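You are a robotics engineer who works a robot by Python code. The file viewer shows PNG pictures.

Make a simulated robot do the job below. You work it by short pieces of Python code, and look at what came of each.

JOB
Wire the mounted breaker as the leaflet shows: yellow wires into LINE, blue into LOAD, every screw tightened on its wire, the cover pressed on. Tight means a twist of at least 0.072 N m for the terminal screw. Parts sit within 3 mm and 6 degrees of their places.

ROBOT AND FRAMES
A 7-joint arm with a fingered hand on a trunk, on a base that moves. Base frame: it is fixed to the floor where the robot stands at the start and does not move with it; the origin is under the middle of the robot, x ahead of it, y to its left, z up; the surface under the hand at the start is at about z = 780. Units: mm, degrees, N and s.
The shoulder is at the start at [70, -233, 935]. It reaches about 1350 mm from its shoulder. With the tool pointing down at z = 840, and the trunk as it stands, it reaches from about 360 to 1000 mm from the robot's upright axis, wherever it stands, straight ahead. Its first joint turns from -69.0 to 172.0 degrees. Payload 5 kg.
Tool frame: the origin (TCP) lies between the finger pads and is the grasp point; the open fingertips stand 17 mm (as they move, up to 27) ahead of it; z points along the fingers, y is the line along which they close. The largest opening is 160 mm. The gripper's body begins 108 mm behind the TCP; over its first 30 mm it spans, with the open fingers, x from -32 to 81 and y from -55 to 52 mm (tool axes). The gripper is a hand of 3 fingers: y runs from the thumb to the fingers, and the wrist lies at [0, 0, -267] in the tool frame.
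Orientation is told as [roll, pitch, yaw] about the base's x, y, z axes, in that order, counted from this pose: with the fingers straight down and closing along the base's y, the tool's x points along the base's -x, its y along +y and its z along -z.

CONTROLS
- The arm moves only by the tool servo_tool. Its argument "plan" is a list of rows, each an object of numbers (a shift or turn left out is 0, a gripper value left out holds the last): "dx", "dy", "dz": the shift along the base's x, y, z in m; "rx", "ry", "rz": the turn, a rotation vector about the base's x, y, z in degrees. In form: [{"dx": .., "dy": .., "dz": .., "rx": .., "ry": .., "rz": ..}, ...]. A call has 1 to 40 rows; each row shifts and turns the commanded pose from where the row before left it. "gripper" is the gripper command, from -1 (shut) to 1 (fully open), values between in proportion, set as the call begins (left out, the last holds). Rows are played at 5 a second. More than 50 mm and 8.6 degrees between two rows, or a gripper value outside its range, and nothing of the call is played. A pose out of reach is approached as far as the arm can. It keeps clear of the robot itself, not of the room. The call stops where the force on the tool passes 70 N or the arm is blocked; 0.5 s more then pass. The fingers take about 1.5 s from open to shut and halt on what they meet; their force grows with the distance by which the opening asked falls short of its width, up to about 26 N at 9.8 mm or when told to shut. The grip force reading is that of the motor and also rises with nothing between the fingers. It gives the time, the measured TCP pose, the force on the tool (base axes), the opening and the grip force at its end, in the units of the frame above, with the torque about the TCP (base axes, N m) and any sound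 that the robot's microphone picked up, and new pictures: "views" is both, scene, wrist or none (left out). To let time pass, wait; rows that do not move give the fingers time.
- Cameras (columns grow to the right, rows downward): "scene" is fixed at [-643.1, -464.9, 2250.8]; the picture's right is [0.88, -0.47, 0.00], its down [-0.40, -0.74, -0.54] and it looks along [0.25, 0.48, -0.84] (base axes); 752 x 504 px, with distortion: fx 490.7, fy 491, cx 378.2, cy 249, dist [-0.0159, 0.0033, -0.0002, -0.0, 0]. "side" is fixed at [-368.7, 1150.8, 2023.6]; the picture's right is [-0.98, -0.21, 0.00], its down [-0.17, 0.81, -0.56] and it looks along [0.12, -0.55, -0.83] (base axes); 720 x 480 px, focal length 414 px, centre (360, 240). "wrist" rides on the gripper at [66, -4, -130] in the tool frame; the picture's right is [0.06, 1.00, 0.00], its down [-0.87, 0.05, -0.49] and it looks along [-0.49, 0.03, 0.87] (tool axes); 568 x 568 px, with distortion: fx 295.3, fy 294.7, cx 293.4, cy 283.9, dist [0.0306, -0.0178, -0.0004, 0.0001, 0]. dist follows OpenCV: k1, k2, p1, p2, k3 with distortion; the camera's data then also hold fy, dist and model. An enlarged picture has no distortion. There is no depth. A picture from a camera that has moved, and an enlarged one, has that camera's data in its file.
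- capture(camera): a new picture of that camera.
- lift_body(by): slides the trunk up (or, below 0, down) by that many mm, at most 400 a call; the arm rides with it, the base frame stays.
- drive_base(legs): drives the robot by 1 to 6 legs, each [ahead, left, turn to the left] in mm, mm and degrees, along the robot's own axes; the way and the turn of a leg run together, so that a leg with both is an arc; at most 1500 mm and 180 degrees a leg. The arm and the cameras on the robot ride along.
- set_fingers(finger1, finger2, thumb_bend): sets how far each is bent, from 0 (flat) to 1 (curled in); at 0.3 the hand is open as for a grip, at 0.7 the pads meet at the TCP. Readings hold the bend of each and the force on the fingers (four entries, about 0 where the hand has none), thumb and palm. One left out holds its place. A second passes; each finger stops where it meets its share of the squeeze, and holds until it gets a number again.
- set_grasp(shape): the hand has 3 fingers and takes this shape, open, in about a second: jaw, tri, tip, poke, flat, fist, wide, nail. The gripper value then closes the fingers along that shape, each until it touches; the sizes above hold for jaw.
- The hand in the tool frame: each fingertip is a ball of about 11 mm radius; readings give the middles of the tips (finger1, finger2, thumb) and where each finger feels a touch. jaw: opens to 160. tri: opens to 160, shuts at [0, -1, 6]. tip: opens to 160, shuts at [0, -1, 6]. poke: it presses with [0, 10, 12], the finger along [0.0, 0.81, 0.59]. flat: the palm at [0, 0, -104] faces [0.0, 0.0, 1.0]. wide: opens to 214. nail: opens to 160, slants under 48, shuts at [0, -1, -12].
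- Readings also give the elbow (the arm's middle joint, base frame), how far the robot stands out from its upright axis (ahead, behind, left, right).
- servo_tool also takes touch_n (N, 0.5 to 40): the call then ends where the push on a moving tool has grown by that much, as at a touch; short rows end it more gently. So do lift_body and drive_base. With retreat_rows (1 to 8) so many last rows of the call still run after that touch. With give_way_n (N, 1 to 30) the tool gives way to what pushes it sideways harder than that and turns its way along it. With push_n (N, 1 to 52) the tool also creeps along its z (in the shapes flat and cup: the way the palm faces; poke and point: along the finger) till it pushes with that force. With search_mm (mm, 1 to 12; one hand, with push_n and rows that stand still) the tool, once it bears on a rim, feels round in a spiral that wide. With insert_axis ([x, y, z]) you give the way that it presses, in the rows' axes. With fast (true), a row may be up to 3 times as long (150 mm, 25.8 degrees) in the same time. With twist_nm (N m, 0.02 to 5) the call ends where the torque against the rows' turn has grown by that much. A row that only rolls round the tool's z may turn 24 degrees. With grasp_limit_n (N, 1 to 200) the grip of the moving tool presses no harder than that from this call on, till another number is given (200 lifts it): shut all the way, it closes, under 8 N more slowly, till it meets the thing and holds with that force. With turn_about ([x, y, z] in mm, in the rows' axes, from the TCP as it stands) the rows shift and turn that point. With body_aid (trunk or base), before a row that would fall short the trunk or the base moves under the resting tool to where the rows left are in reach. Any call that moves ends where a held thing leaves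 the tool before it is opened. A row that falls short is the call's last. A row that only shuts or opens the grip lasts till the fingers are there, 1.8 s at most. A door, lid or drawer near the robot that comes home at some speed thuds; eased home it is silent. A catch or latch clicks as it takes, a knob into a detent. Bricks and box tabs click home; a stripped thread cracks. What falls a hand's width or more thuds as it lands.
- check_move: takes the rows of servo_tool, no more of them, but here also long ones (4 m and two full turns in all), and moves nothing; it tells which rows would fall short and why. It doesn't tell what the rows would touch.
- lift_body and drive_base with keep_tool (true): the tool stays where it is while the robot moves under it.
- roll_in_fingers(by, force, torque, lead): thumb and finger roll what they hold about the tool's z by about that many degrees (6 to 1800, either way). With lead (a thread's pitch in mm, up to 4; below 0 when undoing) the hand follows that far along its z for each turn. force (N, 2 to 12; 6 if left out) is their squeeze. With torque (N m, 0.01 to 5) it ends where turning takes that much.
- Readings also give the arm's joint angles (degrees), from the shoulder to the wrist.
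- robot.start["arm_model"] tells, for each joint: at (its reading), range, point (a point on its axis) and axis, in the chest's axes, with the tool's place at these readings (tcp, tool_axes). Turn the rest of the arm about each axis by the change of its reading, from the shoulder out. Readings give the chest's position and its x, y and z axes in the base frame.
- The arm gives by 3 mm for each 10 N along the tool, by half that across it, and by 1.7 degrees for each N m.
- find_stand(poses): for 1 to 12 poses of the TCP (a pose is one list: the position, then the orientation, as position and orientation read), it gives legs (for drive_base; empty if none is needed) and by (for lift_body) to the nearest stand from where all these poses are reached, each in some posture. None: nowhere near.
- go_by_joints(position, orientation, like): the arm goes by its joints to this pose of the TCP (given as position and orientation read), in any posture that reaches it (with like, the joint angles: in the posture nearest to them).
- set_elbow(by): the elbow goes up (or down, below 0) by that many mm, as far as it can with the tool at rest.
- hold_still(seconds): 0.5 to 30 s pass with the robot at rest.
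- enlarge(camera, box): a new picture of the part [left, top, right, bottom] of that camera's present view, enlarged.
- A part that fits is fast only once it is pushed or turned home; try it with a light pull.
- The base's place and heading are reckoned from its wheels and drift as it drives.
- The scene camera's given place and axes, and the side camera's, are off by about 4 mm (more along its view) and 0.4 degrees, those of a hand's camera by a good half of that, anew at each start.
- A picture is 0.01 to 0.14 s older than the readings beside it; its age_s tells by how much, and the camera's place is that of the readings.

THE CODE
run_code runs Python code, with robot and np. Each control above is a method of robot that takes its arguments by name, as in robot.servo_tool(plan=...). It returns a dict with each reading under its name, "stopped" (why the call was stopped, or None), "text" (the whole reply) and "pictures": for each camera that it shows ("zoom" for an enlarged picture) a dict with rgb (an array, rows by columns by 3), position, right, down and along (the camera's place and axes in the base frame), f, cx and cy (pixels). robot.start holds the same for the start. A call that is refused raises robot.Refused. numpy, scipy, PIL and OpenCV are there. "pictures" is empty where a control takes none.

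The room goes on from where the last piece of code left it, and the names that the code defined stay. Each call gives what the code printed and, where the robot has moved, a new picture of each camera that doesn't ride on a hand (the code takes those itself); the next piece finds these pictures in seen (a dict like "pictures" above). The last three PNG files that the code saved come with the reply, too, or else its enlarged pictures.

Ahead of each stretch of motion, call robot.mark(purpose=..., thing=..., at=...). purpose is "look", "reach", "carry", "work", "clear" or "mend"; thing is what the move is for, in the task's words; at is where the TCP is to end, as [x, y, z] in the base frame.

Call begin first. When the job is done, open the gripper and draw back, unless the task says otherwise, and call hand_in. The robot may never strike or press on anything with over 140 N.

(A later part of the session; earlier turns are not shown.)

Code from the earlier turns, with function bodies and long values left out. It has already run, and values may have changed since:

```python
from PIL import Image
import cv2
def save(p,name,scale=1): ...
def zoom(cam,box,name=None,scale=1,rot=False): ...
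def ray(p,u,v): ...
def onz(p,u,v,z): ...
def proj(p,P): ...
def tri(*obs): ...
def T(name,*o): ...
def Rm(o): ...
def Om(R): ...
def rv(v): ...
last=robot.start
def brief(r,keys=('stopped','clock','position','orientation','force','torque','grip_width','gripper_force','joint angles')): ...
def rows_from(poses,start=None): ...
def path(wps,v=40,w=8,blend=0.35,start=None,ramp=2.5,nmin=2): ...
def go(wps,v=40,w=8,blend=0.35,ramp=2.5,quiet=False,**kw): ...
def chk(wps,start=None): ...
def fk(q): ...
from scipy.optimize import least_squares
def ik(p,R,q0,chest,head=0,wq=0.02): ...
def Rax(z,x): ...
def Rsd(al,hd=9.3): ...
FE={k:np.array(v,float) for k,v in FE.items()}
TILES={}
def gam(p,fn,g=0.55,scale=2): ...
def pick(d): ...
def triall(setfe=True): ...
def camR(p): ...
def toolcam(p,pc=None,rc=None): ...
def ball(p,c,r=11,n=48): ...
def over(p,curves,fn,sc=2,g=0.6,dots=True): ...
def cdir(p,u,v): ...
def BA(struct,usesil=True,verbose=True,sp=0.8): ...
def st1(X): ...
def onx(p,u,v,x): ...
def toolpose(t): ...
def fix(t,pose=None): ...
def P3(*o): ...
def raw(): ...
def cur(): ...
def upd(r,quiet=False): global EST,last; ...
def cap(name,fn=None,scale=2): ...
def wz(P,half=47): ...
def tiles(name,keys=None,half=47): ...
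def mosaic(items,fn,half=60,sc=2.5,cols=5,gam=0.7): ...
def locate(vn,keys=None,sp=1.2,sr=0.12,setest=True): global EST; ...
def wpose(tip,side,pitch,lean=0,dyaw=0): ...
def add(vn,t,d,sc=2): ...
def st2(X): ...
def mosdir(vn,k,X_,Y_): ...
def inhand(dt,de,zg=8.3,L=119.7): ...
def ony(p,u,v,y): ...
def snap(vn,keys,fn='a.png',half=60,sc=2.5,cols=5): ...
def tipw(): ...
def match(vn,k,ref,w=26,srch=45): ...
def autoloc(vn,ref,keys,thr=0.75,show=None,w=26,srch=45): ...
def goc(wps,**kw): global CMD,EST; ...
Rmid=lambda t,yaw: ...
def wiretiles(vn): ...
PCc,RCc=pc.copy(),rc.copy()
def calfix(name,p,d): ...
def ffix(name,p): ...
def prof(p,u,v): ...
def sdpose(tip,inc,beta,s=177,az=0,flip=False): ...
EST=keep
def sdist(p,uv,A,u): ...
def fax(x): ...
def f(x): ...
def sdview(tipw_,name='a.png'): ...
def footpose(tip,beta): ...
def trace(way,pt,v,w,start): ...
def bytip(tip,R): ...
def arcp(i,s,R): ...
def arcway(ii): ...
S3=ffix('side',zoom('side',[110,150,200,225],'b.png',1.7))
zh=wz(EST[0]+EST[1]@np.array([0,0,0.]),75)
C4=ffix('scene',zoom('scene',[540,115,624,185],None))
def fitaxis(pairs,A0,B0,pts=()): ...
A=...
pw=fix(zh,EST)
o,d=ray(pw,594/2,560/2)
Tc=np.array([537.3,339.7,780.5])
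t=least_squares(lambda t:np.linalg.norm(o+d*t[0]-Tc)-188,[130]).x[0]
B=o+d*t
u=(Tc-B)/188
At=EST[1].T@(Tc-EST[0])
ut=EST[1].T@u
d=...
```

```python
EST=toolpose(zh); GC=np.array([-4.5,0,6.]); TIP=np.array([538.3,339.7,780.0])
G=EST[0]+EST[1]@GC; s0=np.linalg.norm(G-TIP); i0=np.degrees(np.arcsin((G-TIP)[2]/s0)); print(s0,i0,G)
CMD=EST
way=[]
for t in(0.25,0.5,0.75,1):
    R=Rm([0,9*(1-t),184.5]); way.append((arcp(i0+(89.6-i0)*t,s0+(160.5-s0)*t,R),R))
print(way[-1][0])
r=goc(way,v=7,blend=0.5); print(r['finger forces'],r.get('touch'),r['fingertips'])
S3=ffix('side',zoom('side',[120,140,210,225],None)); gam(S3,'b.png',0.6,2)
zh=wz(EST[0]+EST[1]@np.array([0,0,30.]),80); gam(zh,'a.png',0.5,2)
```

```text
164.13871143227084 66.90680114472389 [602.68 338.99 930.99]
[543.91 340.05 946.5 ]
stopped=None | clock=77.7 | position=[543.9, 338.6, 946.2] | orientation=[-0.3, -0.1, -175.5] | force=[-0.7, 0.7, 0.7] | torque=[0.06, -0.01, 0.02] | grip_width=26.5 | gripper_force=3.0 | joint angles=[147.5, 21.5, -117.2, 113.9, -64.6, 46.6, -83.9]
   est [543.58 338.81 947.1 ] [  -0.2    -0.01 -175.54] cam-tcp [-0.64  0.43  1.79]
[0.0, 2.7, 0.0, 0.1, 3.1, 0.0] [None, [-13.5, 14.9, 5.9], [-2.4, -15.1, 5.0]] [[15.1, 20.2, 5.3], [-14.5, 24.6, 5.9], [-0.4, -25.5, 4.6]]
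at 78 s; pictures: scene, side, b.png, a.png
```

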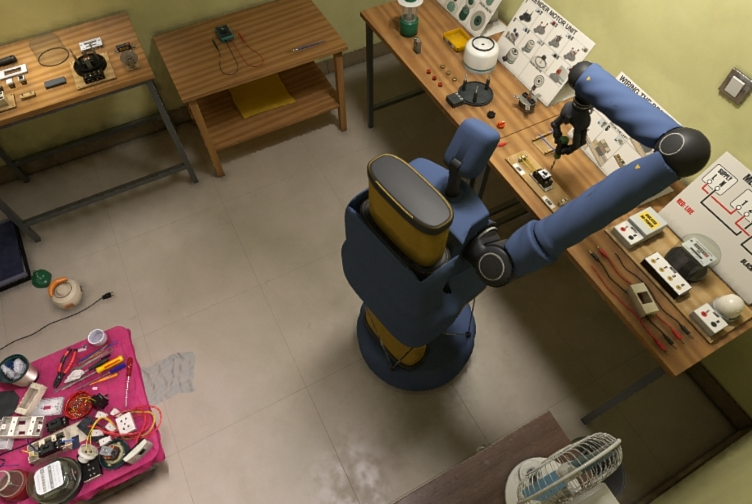

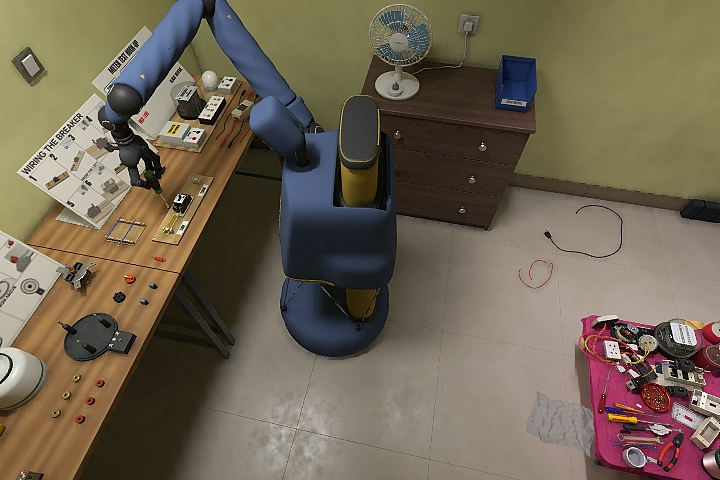

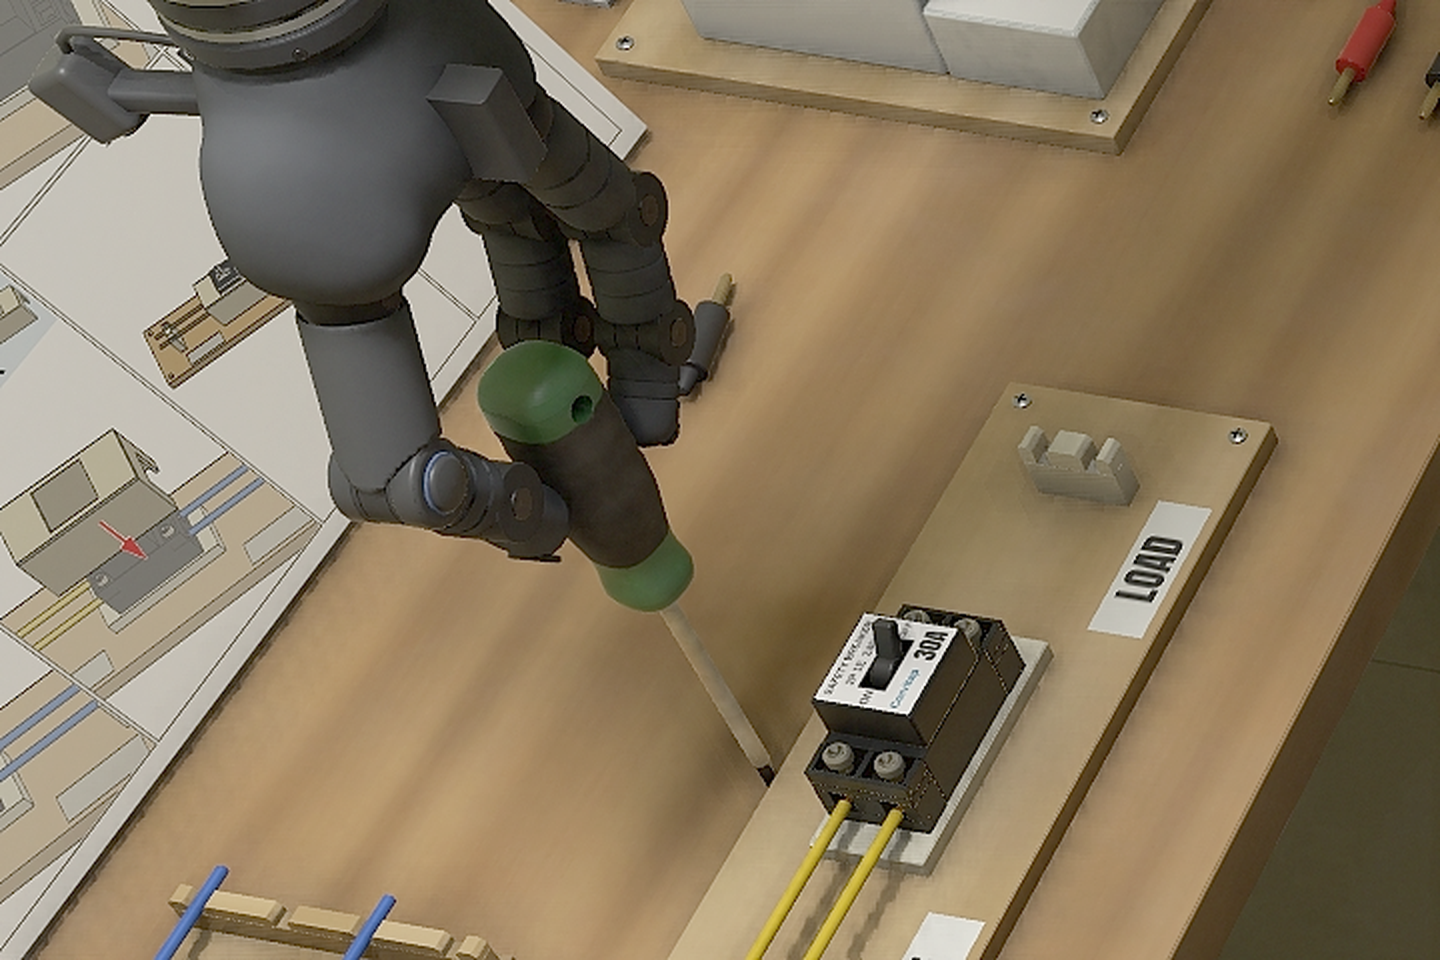

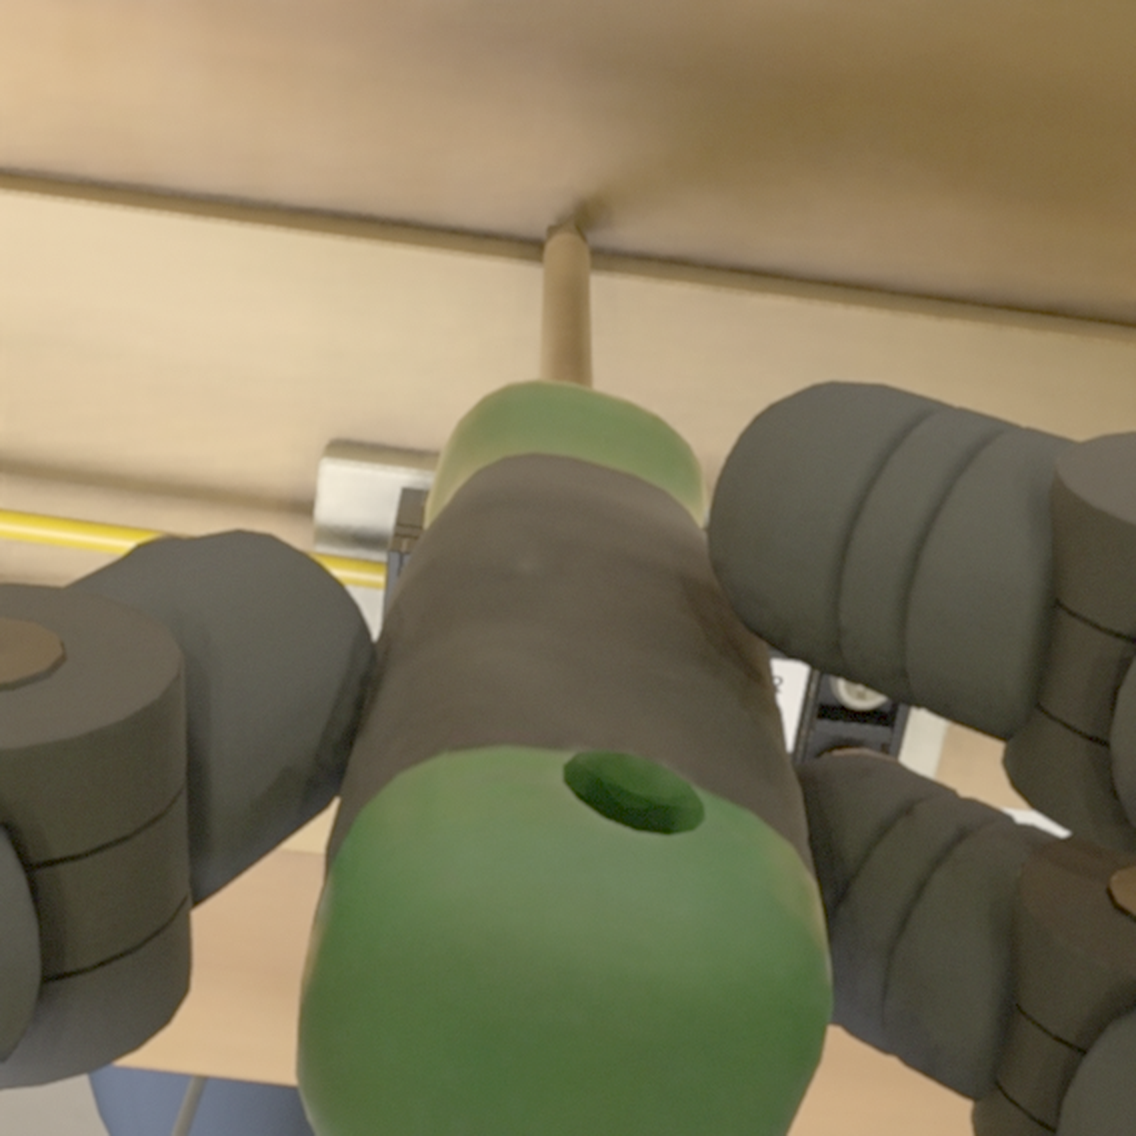

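```python
pw=fix(zh,EST)
A,u=fitaxis([(S3,(600,567),(672,533)),(S3,(663,611),(678,603)),(S3,(758,772),(772,764)),(S3,(497,432),(601,390)),(pw,(543,260),(590,260)),(pw,(541,375),(592,375)),(pw,(425,520),(706,520)),(pw,(303,990),(831,990))],[539,340,780],[539,340,940])
print(A,u)
At=EST[1].T@(A-EST[0]);ut=EST[1].T@u;print('tool',At,ut,'axis at z=6',At+ut*(6-At[2])/ut[2])
print('tip by wrist',onz(pw,567/2,238/2,782),'edge',onz(pw,640/2,278/2,790.5))
```

```text
res [-0.7 -0.7  0.7  0.8  0.   0.  -0.2  0.1]
[537.95 339.31 780.  ] [-0.    0.01 -1.  ]
tool [ -5.55  -0.35 167.1 ] [-0. -0.  1.] axis at z=6 [-4.89  0.2   6.  ]
tip by wrist [537.05 339.   782.  ] edge [535.14 328.42 790.5 ]
at 78 s; pictures: none, as the robot has not moved
```

```python
E0=CMD
r=upd(robot.servo_tool(plan=[{},{},{}],gripper=-1,grasp_limit_n=18)); print(r['finger forces'],r.get('touch'),r['fingertips'])
zh=wz(EST[0]+EST[1]@np.array([0,0,30.]),80); gam(zh,'a.png',0.5,2)
```

```text
stopped=None | clock=78.5 | position=[542.9, 340.1, 946.2] | orientation=[-0.2, -0.2, -175.5] | force=[-0.1, 0.0, 0.1] | torque=[-0.01, 0.01, 0.03] | grip_width=23.2 | gripper_force=17.9 | joint angles=[147.4, 21.4, -117.2, 113.9, -64.6, 46.7, -83.9]
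   est [542.77 339.55 946.96] [  -0.11   -0.11 -175.53] cam-tcp [-0.26 -1.11  1.52]
[2.6, 12.7, 0.2, 0.1, 14.9, 0.0] [[7.3, 9.0, 3.6], [-12.8, 17.2, 6.7], [-2.4, -13.6, 4.0]] [[14.8, 12.5, 4.1], [-14.4, 23.4, 7.7], [0.2, -22.3, 3.8]]
at 79 s; pictures: scene, side, a.png
```

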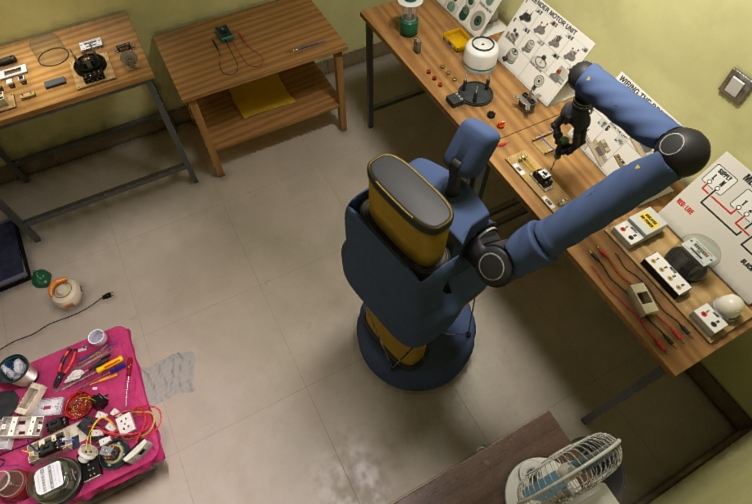

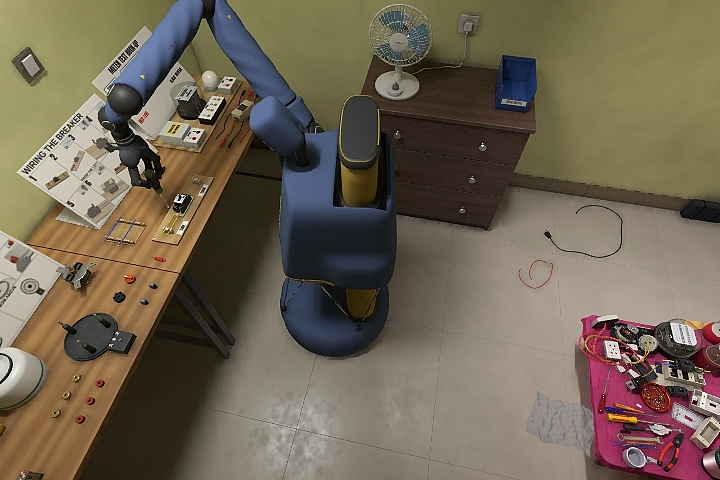

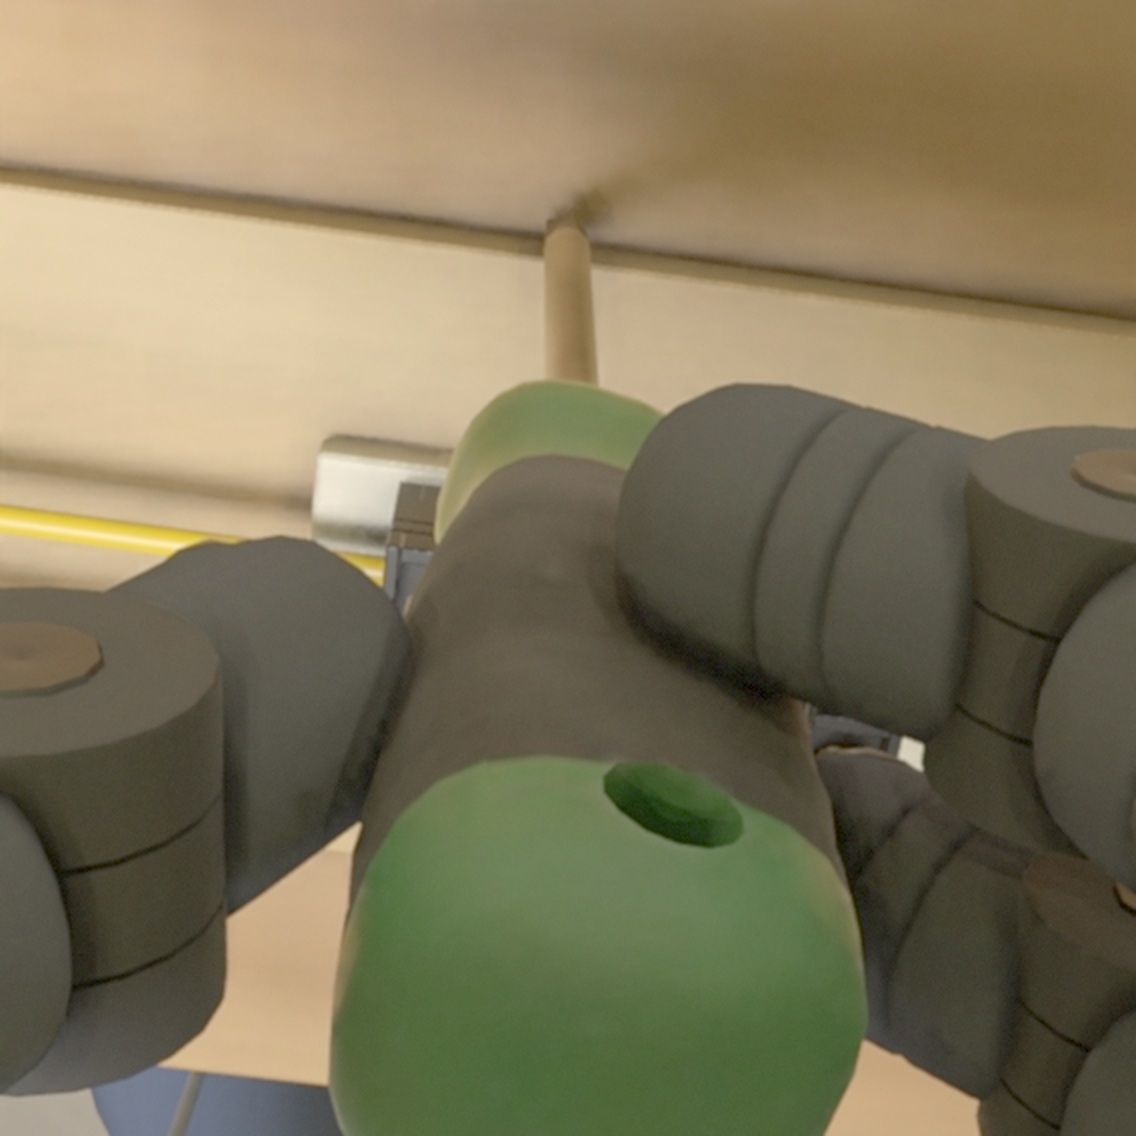

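```python
ST=np.array([-5.5,-0.2,167.0]); CMD=(EST[0]+[0,0,-0.3],EST[1])
R=Rm([0,0,190])
way=[bytip([541,343,812],CMD[1]),bytip([528,352,846],R),bytip([496,352,846],R),bytip([494.3,350.2,833],R)]
tp=trace(way,ST,12,6,CMD); print(tp.round(0).tolist())
robot.mark(purpose='carry',thing='screwdriver',at=[round(float(v)) for v in way[-1][0]])
r=goc(way,v=12,w=6); print(r['finger forces'],r['fingertips'])
zt=wz(EST[0]+EST[1]@ST); over(zt,[[proj(toolcam(zt,PCc,RCc),ST)]],'a.png',sc=2.4,g=0.55)
S3=ffix('side',zoom('side',[140,165,220,225],None)); gam(S3,'b.png',0.6,2)
save(cap('_'),'c.png',1.5)
```

```text
[[537.0, 340.0, 782.0], [538.0, 341.0, 789.0], [540.0, 342.0, 800.0], [540.0, 343.0, 812.0], [537.0, 346.0, 823.0], [533.0, 349.0, 833.0], [527.0, 351.0, 843.0], [517.0, 352.0, 846.0], [505.0, 352.0, 846.0], [496.0, 351.0, 842.0], [495.0, 351.0, 835.0], [494.0, 350.0, 833.0]]
stopped=None | clock=81.4 | position=[501.6, 351.6, 1000.7] | orientation=[-0.1, -0.1, -169.9] | force=[-0.6, 0.3, -1.9] | torque=[0.04, 0.02, 0.04] | grip_width=23.2 | gripper_force=17.6 | joint angles=[151.8, 20.6, -114.1, 113.6, -66.1, 52.3, -87.8]
   est [ 501.27  351.81 1000.55] [  -0.08    0.08 -170.01] cam-tcp [-0.66  0.42 -0.3 ]
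[2.6, 12.7, 0.0, 0.0, 15.0, 0.0] [[14.8, 12.5, 4.1], [-14.4, 23.4, 7.7], [0.2, -22.3, 3.8]]
at 81 s; pictures: scene, side, a.png, b.png, c.png
```

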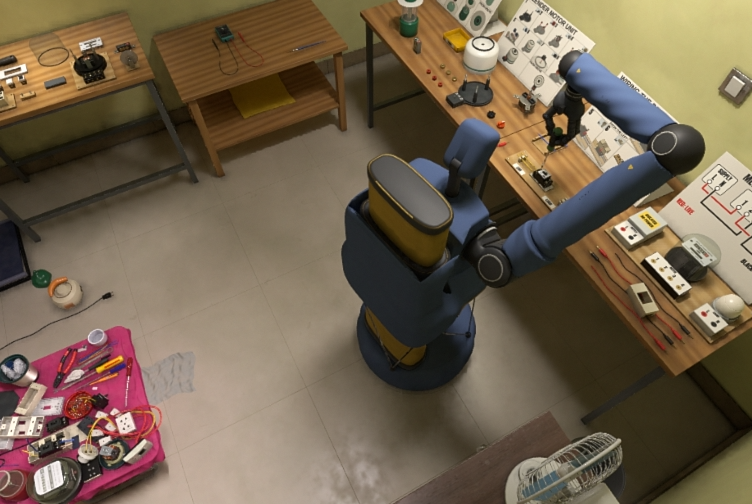

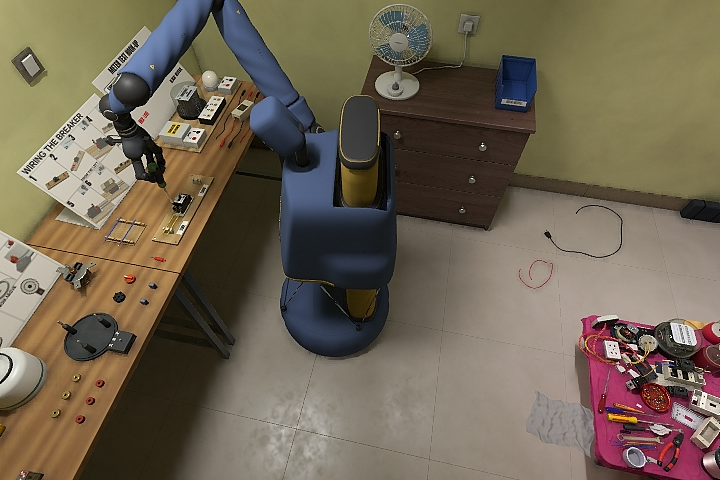

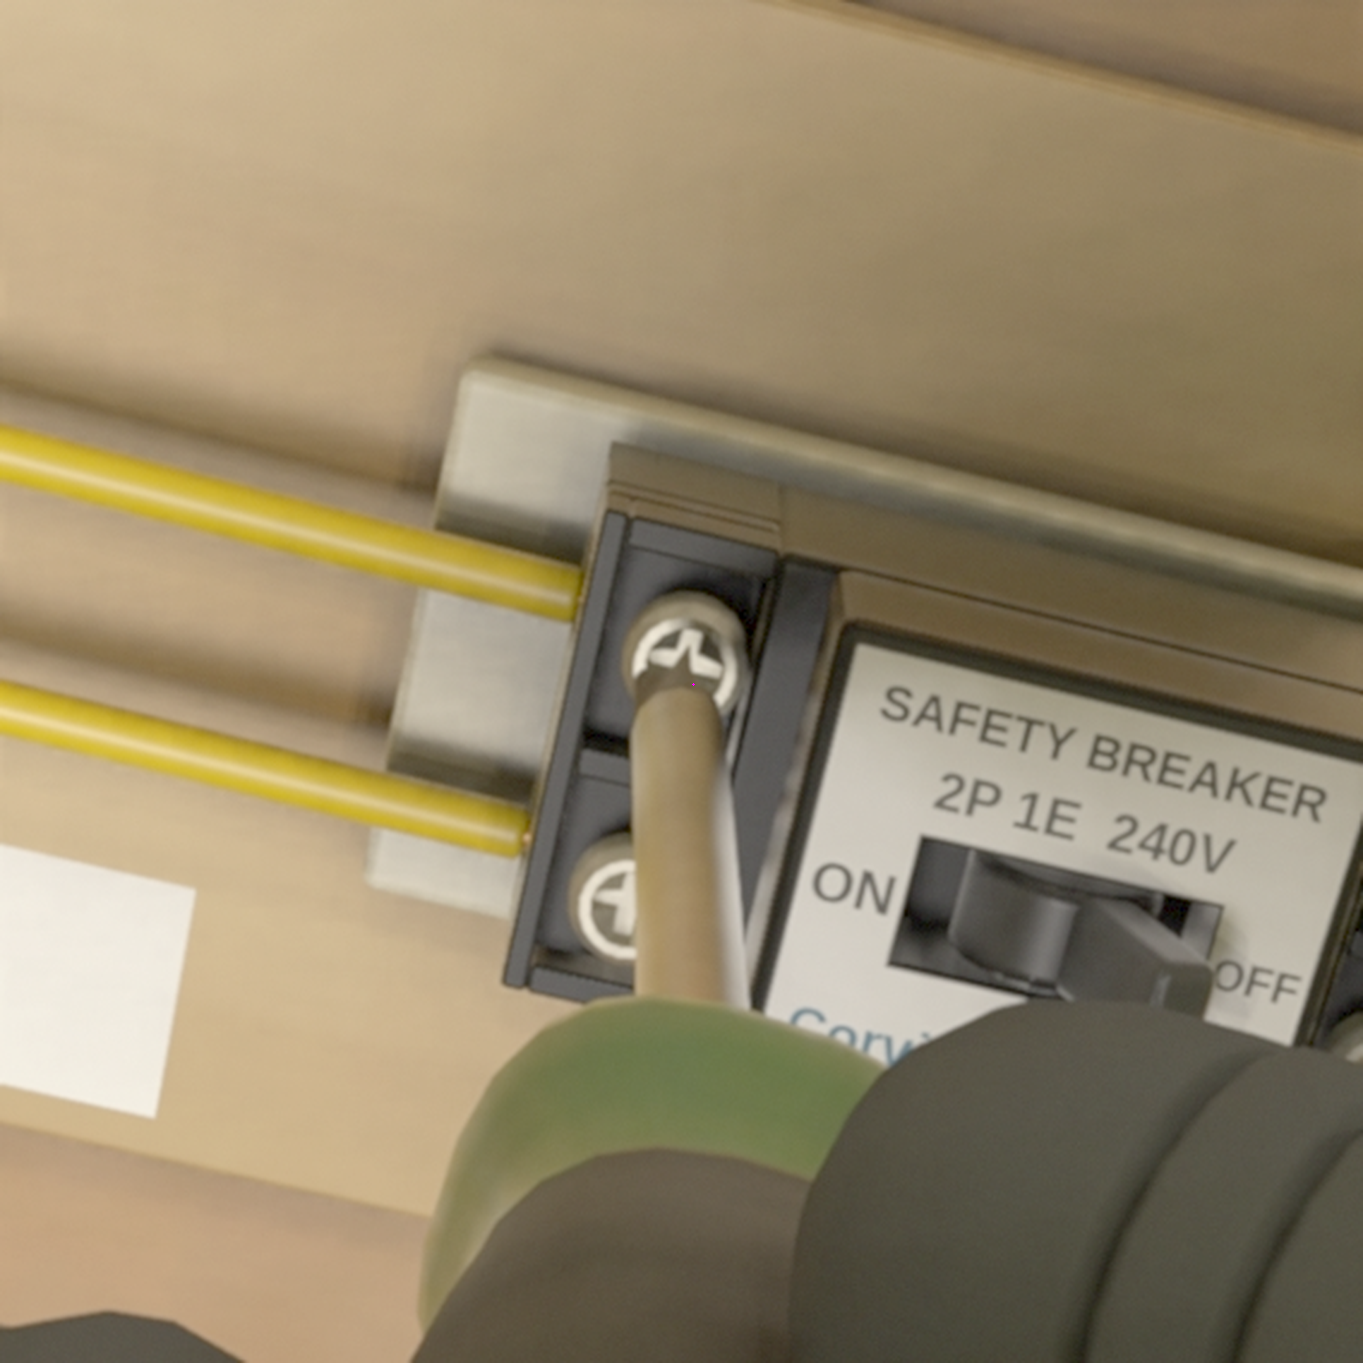

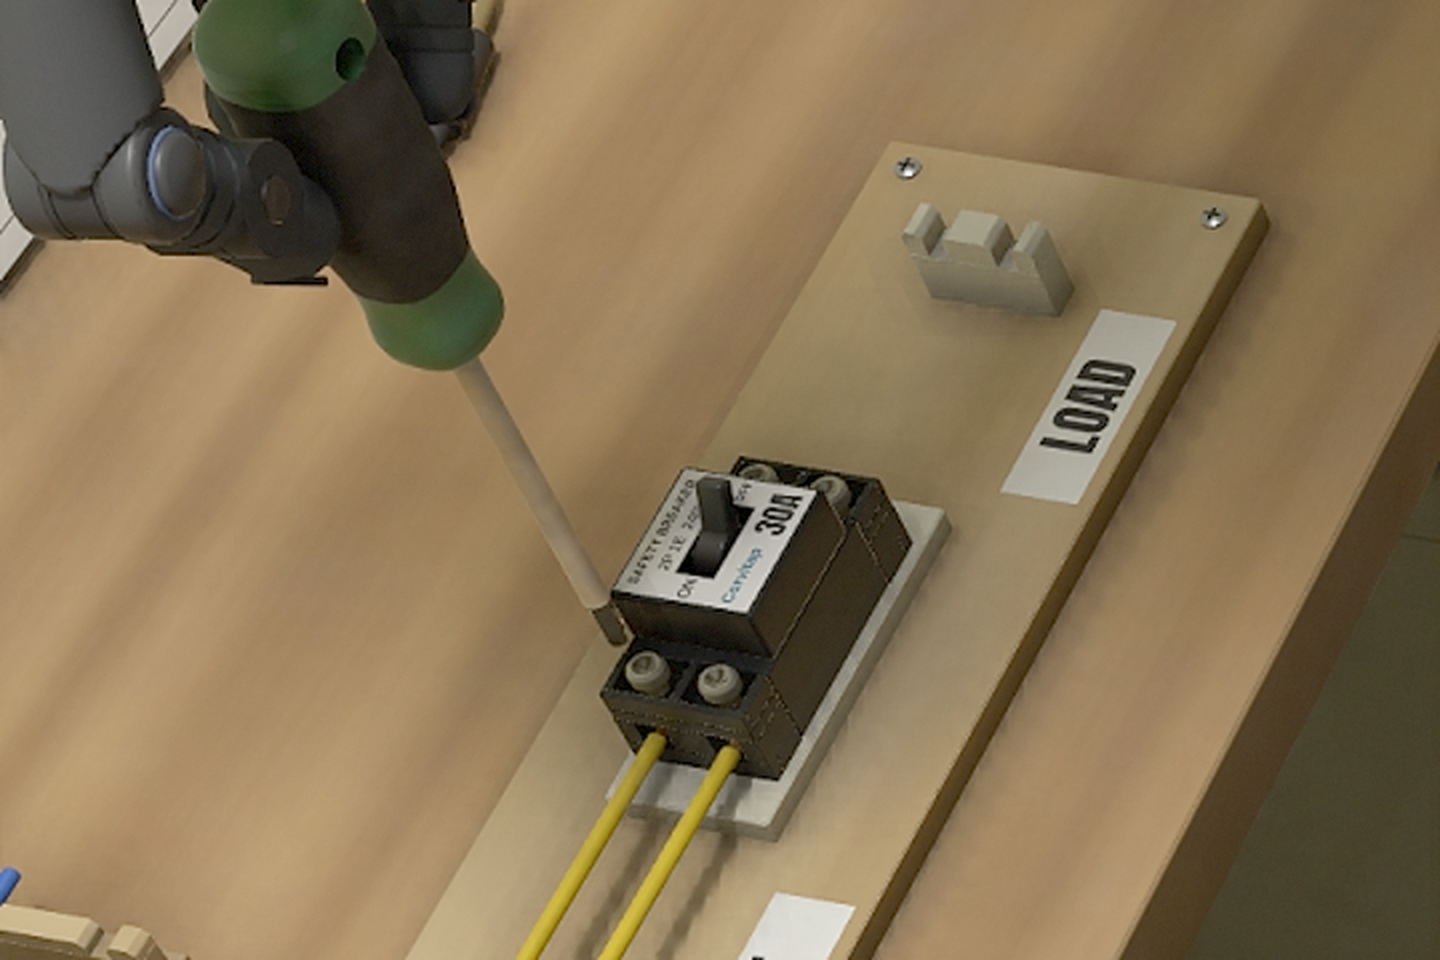

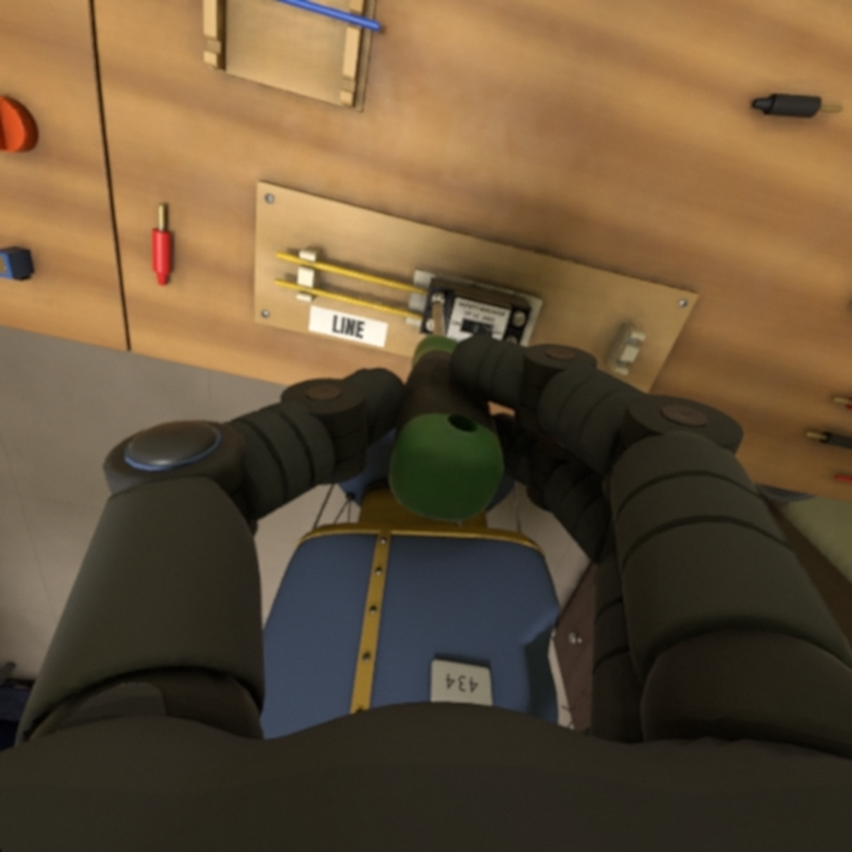

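```python
ZT=zt
tiles('v23',['F1','F2','F3','LAf','LBf','SLf','BtF','BbF'])
mosaic([('v23',k) for k in TILES['v23']],'a.png',half=50,sc=3,cols=4)
c=np.asarray(ZT['rgb'])[230:350,222:342]; c=(255*(c/255.)**0.55).astype(np.uint8); Image.fromarray(c).resize((960,960),Image.BICUBIC).save('b.png')
c=np.asarray(S3['rgb'])[280:370,275:385]; c=(255*(c/255.)**0.55).astype(np.uint8); Image.fromarray(c).resize((1100,900),Image.BICUBIC).save('c.png')
```

```text
at 81 s; pictures: a.png, b.png, c.png
```

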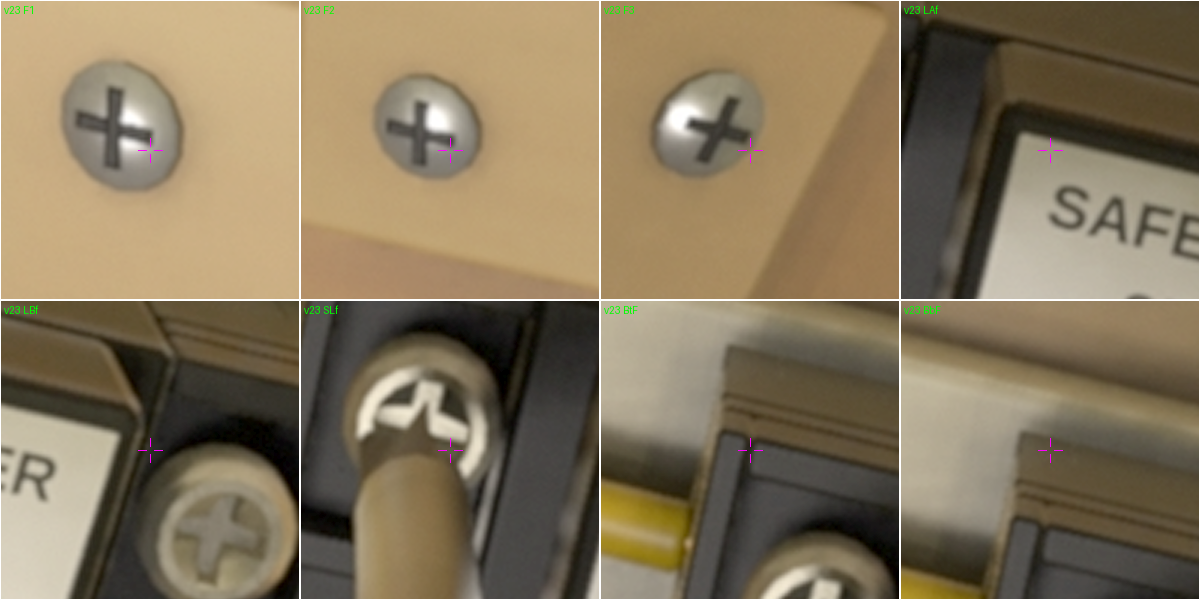

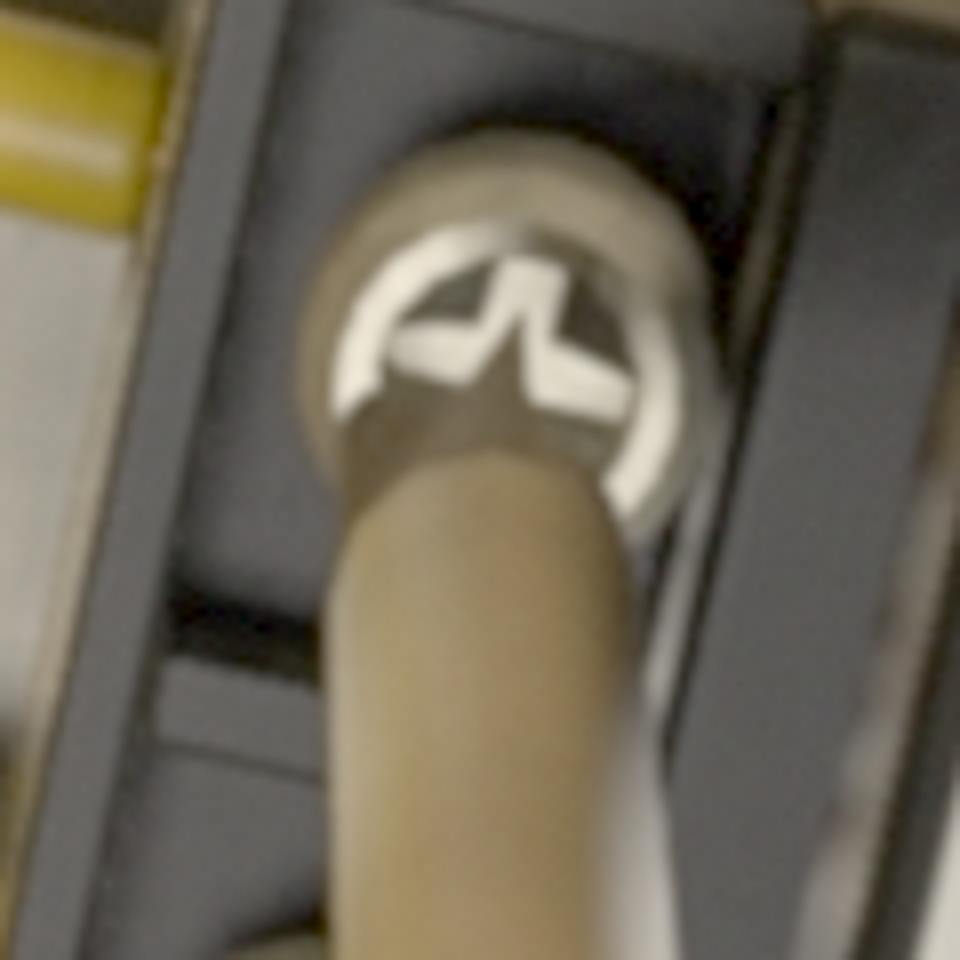

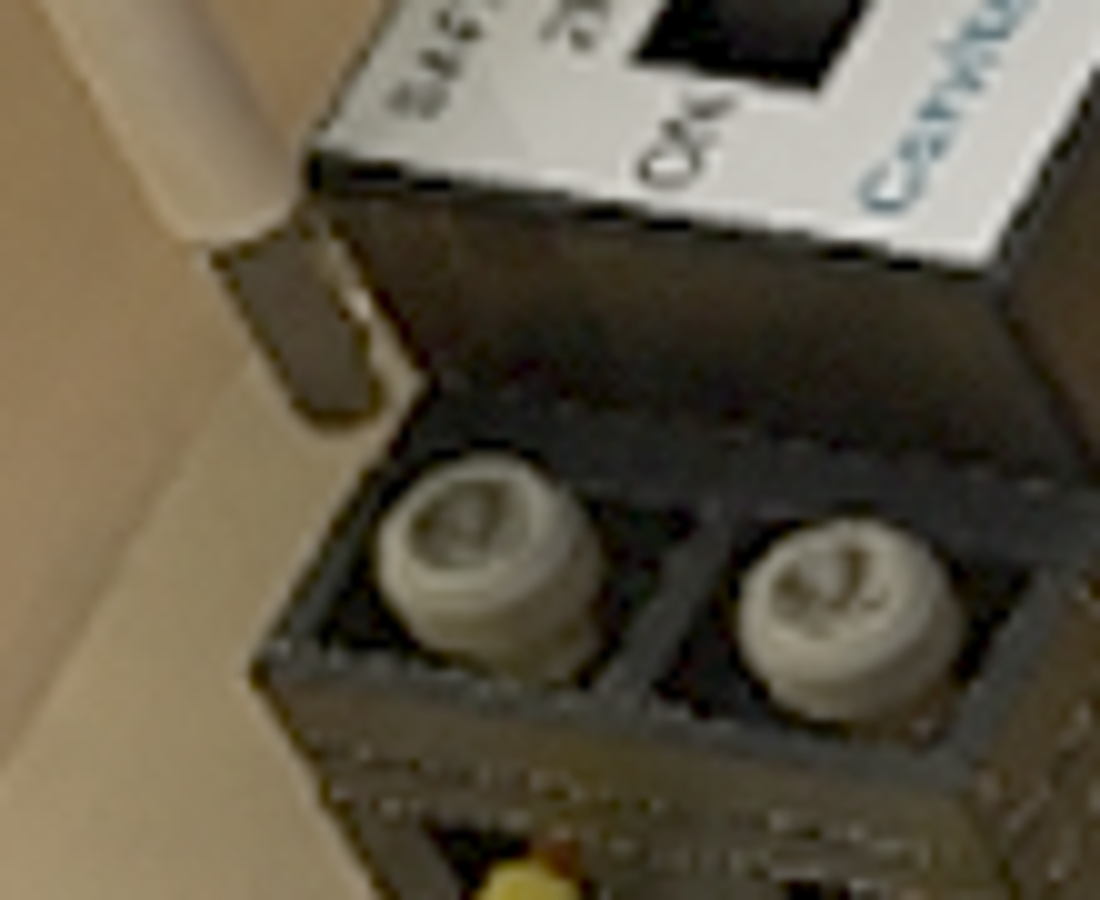

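```python
pick({('v23','F1'):(114,128),('v23','F2'):(420,133),('v23','F3'):(718,129),('v23','LAf'):(1020,131),('v23','LBf'):(122,431),('v23','SLf'):(422,430),('v23','BtF'):(722,431),('v23','BbF'):(1021,431)})
locate('v23')
q=fix(ZT,EST)
cw=lambda X_,Y_:(222+(X_+.5)/8-.5,230+(Y_+.5)/8-.5); cs=lambda X_,Y_:(275+(X_+.5)/10-.5,280+(Y_+.5)/10-.5)
off=proj(S3,FE['SLf'])-np.array(cs(462,525)); print('side bias px',off)
J,res=tri((q,*cw(480,605)),(S3,*(np.array(cs(243,222))+off))); print('junction',J,res,EST[1].T@(J-EST[0]))
for zz in(834,836,838): print(zz,'shoulder',onz(q,*cw(485,445),zz),'spike',onz(q,*cw(523,308),zz))
o,d=ray(S3,*(np.array(cs(348,418))+off)); t=((J[:2]-o[:2])@d[:2])/(d[:2]@d[:2]); print('tip from side',o+d*t)
print('screw',FE['SLf'],onz(q,*cw(510,392),825.6))
```

```text
v23 located [ 500.81  350.54 1000.94] [   0.1     0.01 -170.  ] corr [-0.46 -1.27  0.39 -0.19  0.04  0.01] rms 0.05
side bias px [1.66 0.62]
junction [495.57 350.79 848.36] [0.1, 0.1] [ -5.13  -1.42 152.57]
834 shoulder [495.13 350.58 834.  ] spike [498.07 350.46 834.  ]
836 shoulder [495.62 350.68 836.  ] spike [498.54 350.57 836.  ]
838 shoulder [496.1  350.79 838.  ] spike [499.01 350.68 838.  ]
tip from side [495.88 351.13 834.4 ]
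screw [494.31 349.95 825.53] [494.31 349.87 825.6 ]
at 81 s; pictures: none, as the robot has not moved
```

```python
ST=np.array([-5.05,-1.6,167.0]); print('tip',EST[0]+EST[1]@ST)
CMD=(EST[0]+0.3*(CMD[0]-EST[0]),EST[1]); R=Rm([0,0,190])
S=FE['SLf'].copy()
robot.mark(purpose='work',thing='far LINE screw',at=[round(float(v)) for v in bytip([S[0],S[1],822],R)[0]])
r=goc([bytip([S[0],S[1],829],R),bytip([S[0],S[1],817],R)],v=1.6,ramp=1.5,touch_n=3); print(r['finger forces'],r['fingertips'])
SK=['F1','F2','F3','LAf','LBf','BtF','BbF']
autoloc('v24',['v23'],SK); print('tip',EST[0]+EST[1]@ST)
def look(S,a='a.png',b='b.png'):
    z=wz(S); u,v=proj(fix(z,EST),S); M=np.array([[6,0,480-6*u],[0,6,480-6*v]])
    c=cv2.warpAffine(np.asarray(z['rgb']).astype(np.uint8),M,(960,960),flags=cv2.INTER_CUBIC); im=Image.fromarray((255*(c/255.)**0.55).astype(np.uint8))
    s=ffix('side',zoom('side',[140,165,220,225])); u,v=proj(s,S); M=np.array([[8,0,480-8*u],[0,8,480-8*v]])
    c=cv2.warpAffine(np.asarray(s['rgb']).astype(np.uint8),M,(960,960),flags=cv2.INTER_CUBIC); im2=Image.fromarray((255*(c/255.)**0.55).astype(np.uint8))
    o=Image.new('RGB',(1920,960));o.paste(im,(0,0));o.paste(im2,(960,0));o.resize((1500,750),Image.LANCZOS).save(a); return z,s
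look(S);
```

```text
tip [495.62 350.95 833.94]
stopped=stopped in row 10: the force on the tool changed by as much as was asked; the commanded pose now lies on the row's line, as far along as the tool got | clock=83.8 | position=[500.9, 349.2, 988.8] | orientation=[-0.2, -0.2, -169.9] | force=[-0.3, 0.7, 0.8] | torque=[0.06, 0.02, 0.02] | grip_width=23.1 | gripper_force=18.5 | joint angles=[150.9, 21.0, -113.8, 114.6, -65.7, 51.2, -86.9]
   est [500.83 348.97 988.88] [  -0.1    -0.14 -169.96] cam-tcp [-0.15 -0.47  0.16]
[2.7, 13.5, 0.0, 0.0, 16.0, 0.0] [[14.8, 12.5, 4.1], [-14.6, 23.6, 5.6], [0.2, -22.3, 3.8]]
{'F1': 0.99, 'F2': 0.99, 'F3': 0.99, 'LAf': 0.99, 'LBf': 1.0, 'BtF': 0.94, 'BbF': 0.89}
v24 located [501.03 349.31 989.45] [  -0.     -0.17 -170.02] corr [ 0.21  0.34  0.57 -0.11  0.01 -0.06] rms 0.26
tip [495.28 349.93 822.46]
at 84 s; pictures: scene, side, a.png
```

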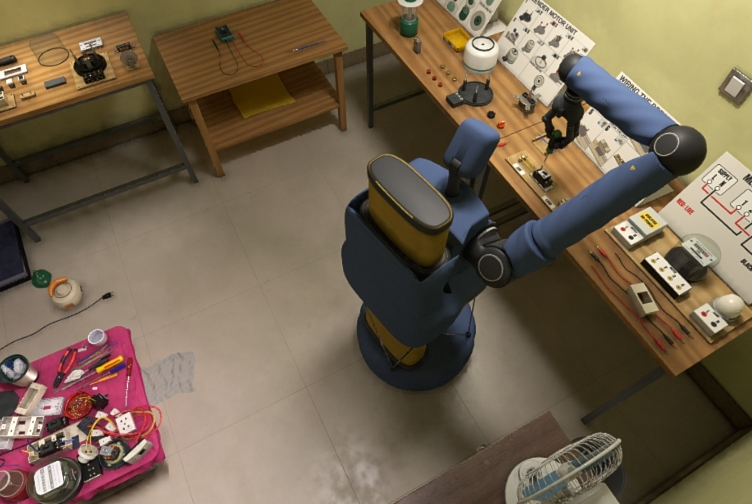

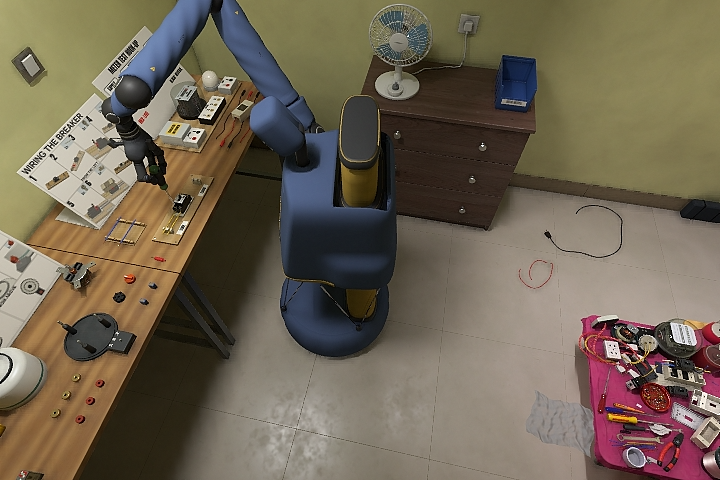

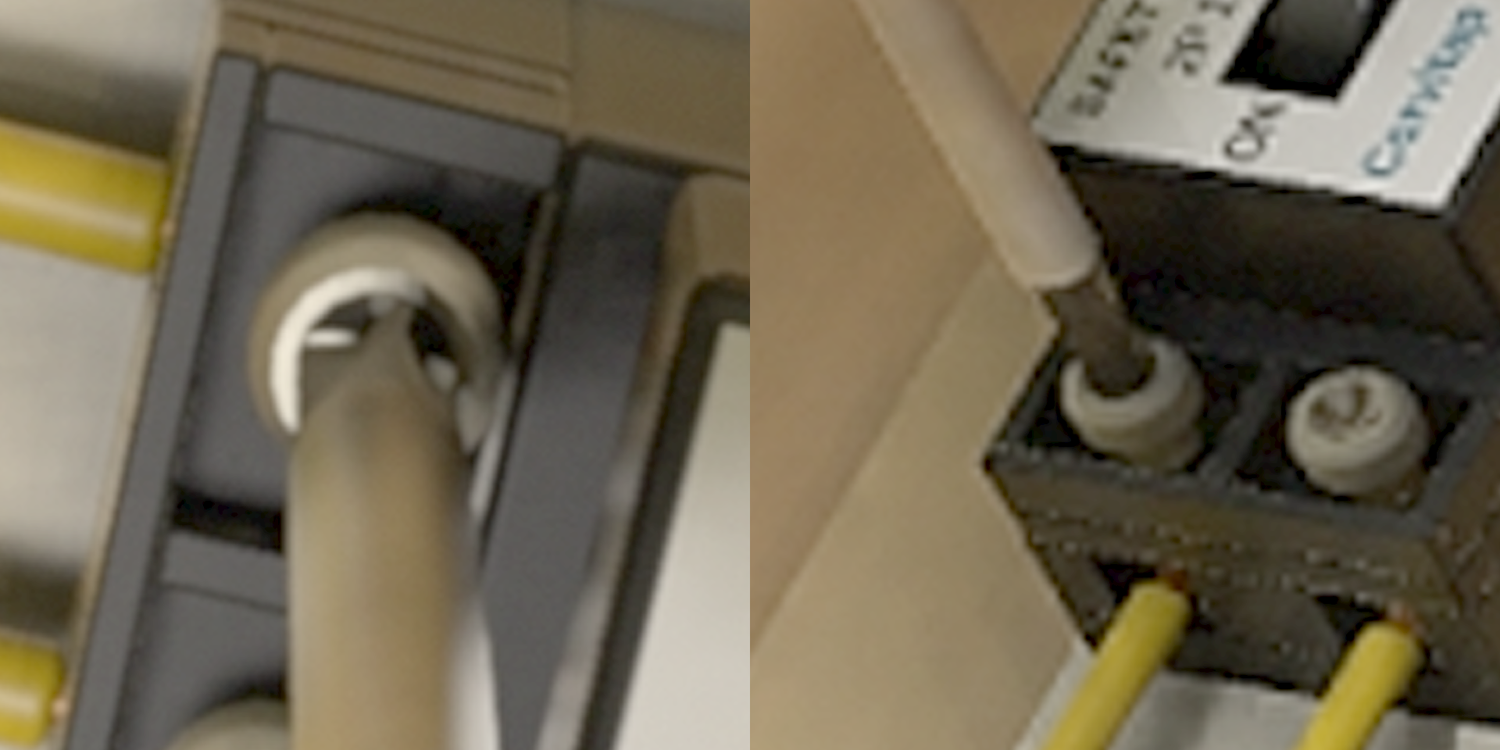

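```python
def turn(deg,step,push=5,twist=0.085,**kw):
    n=int(np.ceil(abs(deg)/step)); rows=[dict(rz=float(deg/n))]*n
    y0=last['joint angles'][6]
    r=robot.servo_tool(plan=rows,turn_about=[float(v) for v in EST[1]@ST],push_n=push,twist_nm=twist,**kw); upd(r)
    print('   turned',round(r['joint angles'][6]-y0,1),'tip',EST[0]+EST[1]@ST,r['finger forces'],[l for l in r['text'].split('\n') if 'sound' in l or 'heard' in l or 'push' in l]); return r
r=turn(-90,5); print(r['text'])
look(S);
```

```text
stopped=None | clock=87.8 | position=[494.4, 343.2, 988.7] | orientation=[-0.4, -0.5, 100.2] | force=[0.7, -0.5, 5.2] | torque=[0.05, -0.03, 0.01] | grip_width=23.2 | gripper_force=17.8 | joint angles=[143.7, 23.8, -103.4, 115.1, -76.6, 47.6, 1.5]
   est [494.6  344.24 988.98] [ -0.25  -0.41 100.1 ] cam-tcp [0.39 2.09 0.56]
   turned 88.4 tip [495.81 350.8  822.03] [2.7, 14.1, 0.0, 0.0, 16.7, 0.1] []
clock: 87.8
position: [494.4, 343.2, 988.7]
orientation: [-0.4, -0.5, 100.2]
force: [0.7, -0.5, 5.2]
torque: [0.05, -0.03, 0.01]
grip_width: 23.2
gripper_force: 17.8
shape: jaw
bend: [0.7, 0.63, 0.64]
finger forces: [2.7, 14.1, 0.0, 0.0, 16.7, 0.1]
fingertips: [[14.8, 12.5, 4.1], [-14.6, 23.6, 5.6], [0.2, -22.3, 3.8]]
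touch: [[7.2, 9.0, 4.1], [-13.0, 15.7, 6.4], [-1.8, -14.4, 4.6]]
joint angles: [143.7, 23.8, -103.4, 115.1, -76.6, 47.6, 1.5]
elbow: [410.0, -93.9, 1355.2]
joints allow a turn about the tool's z of: [170.0, -180.0]
trunk travel left (down, up): [-325.0, 615.0]
robot x, y, heading: [-57.4, 255.6, 10.4]
stands out: [632.0, 280.0, 280.0, 513.0]
chest position: [-49.6, 252.0, 934.2]
chest axes: [[0.9836, 0.1805, -0.0031], [-0.1805, 0.9836, 0.0028], [0.0036, -0.0022, 1.0]]
at 88 s; pictures: scene, side, a.png
```

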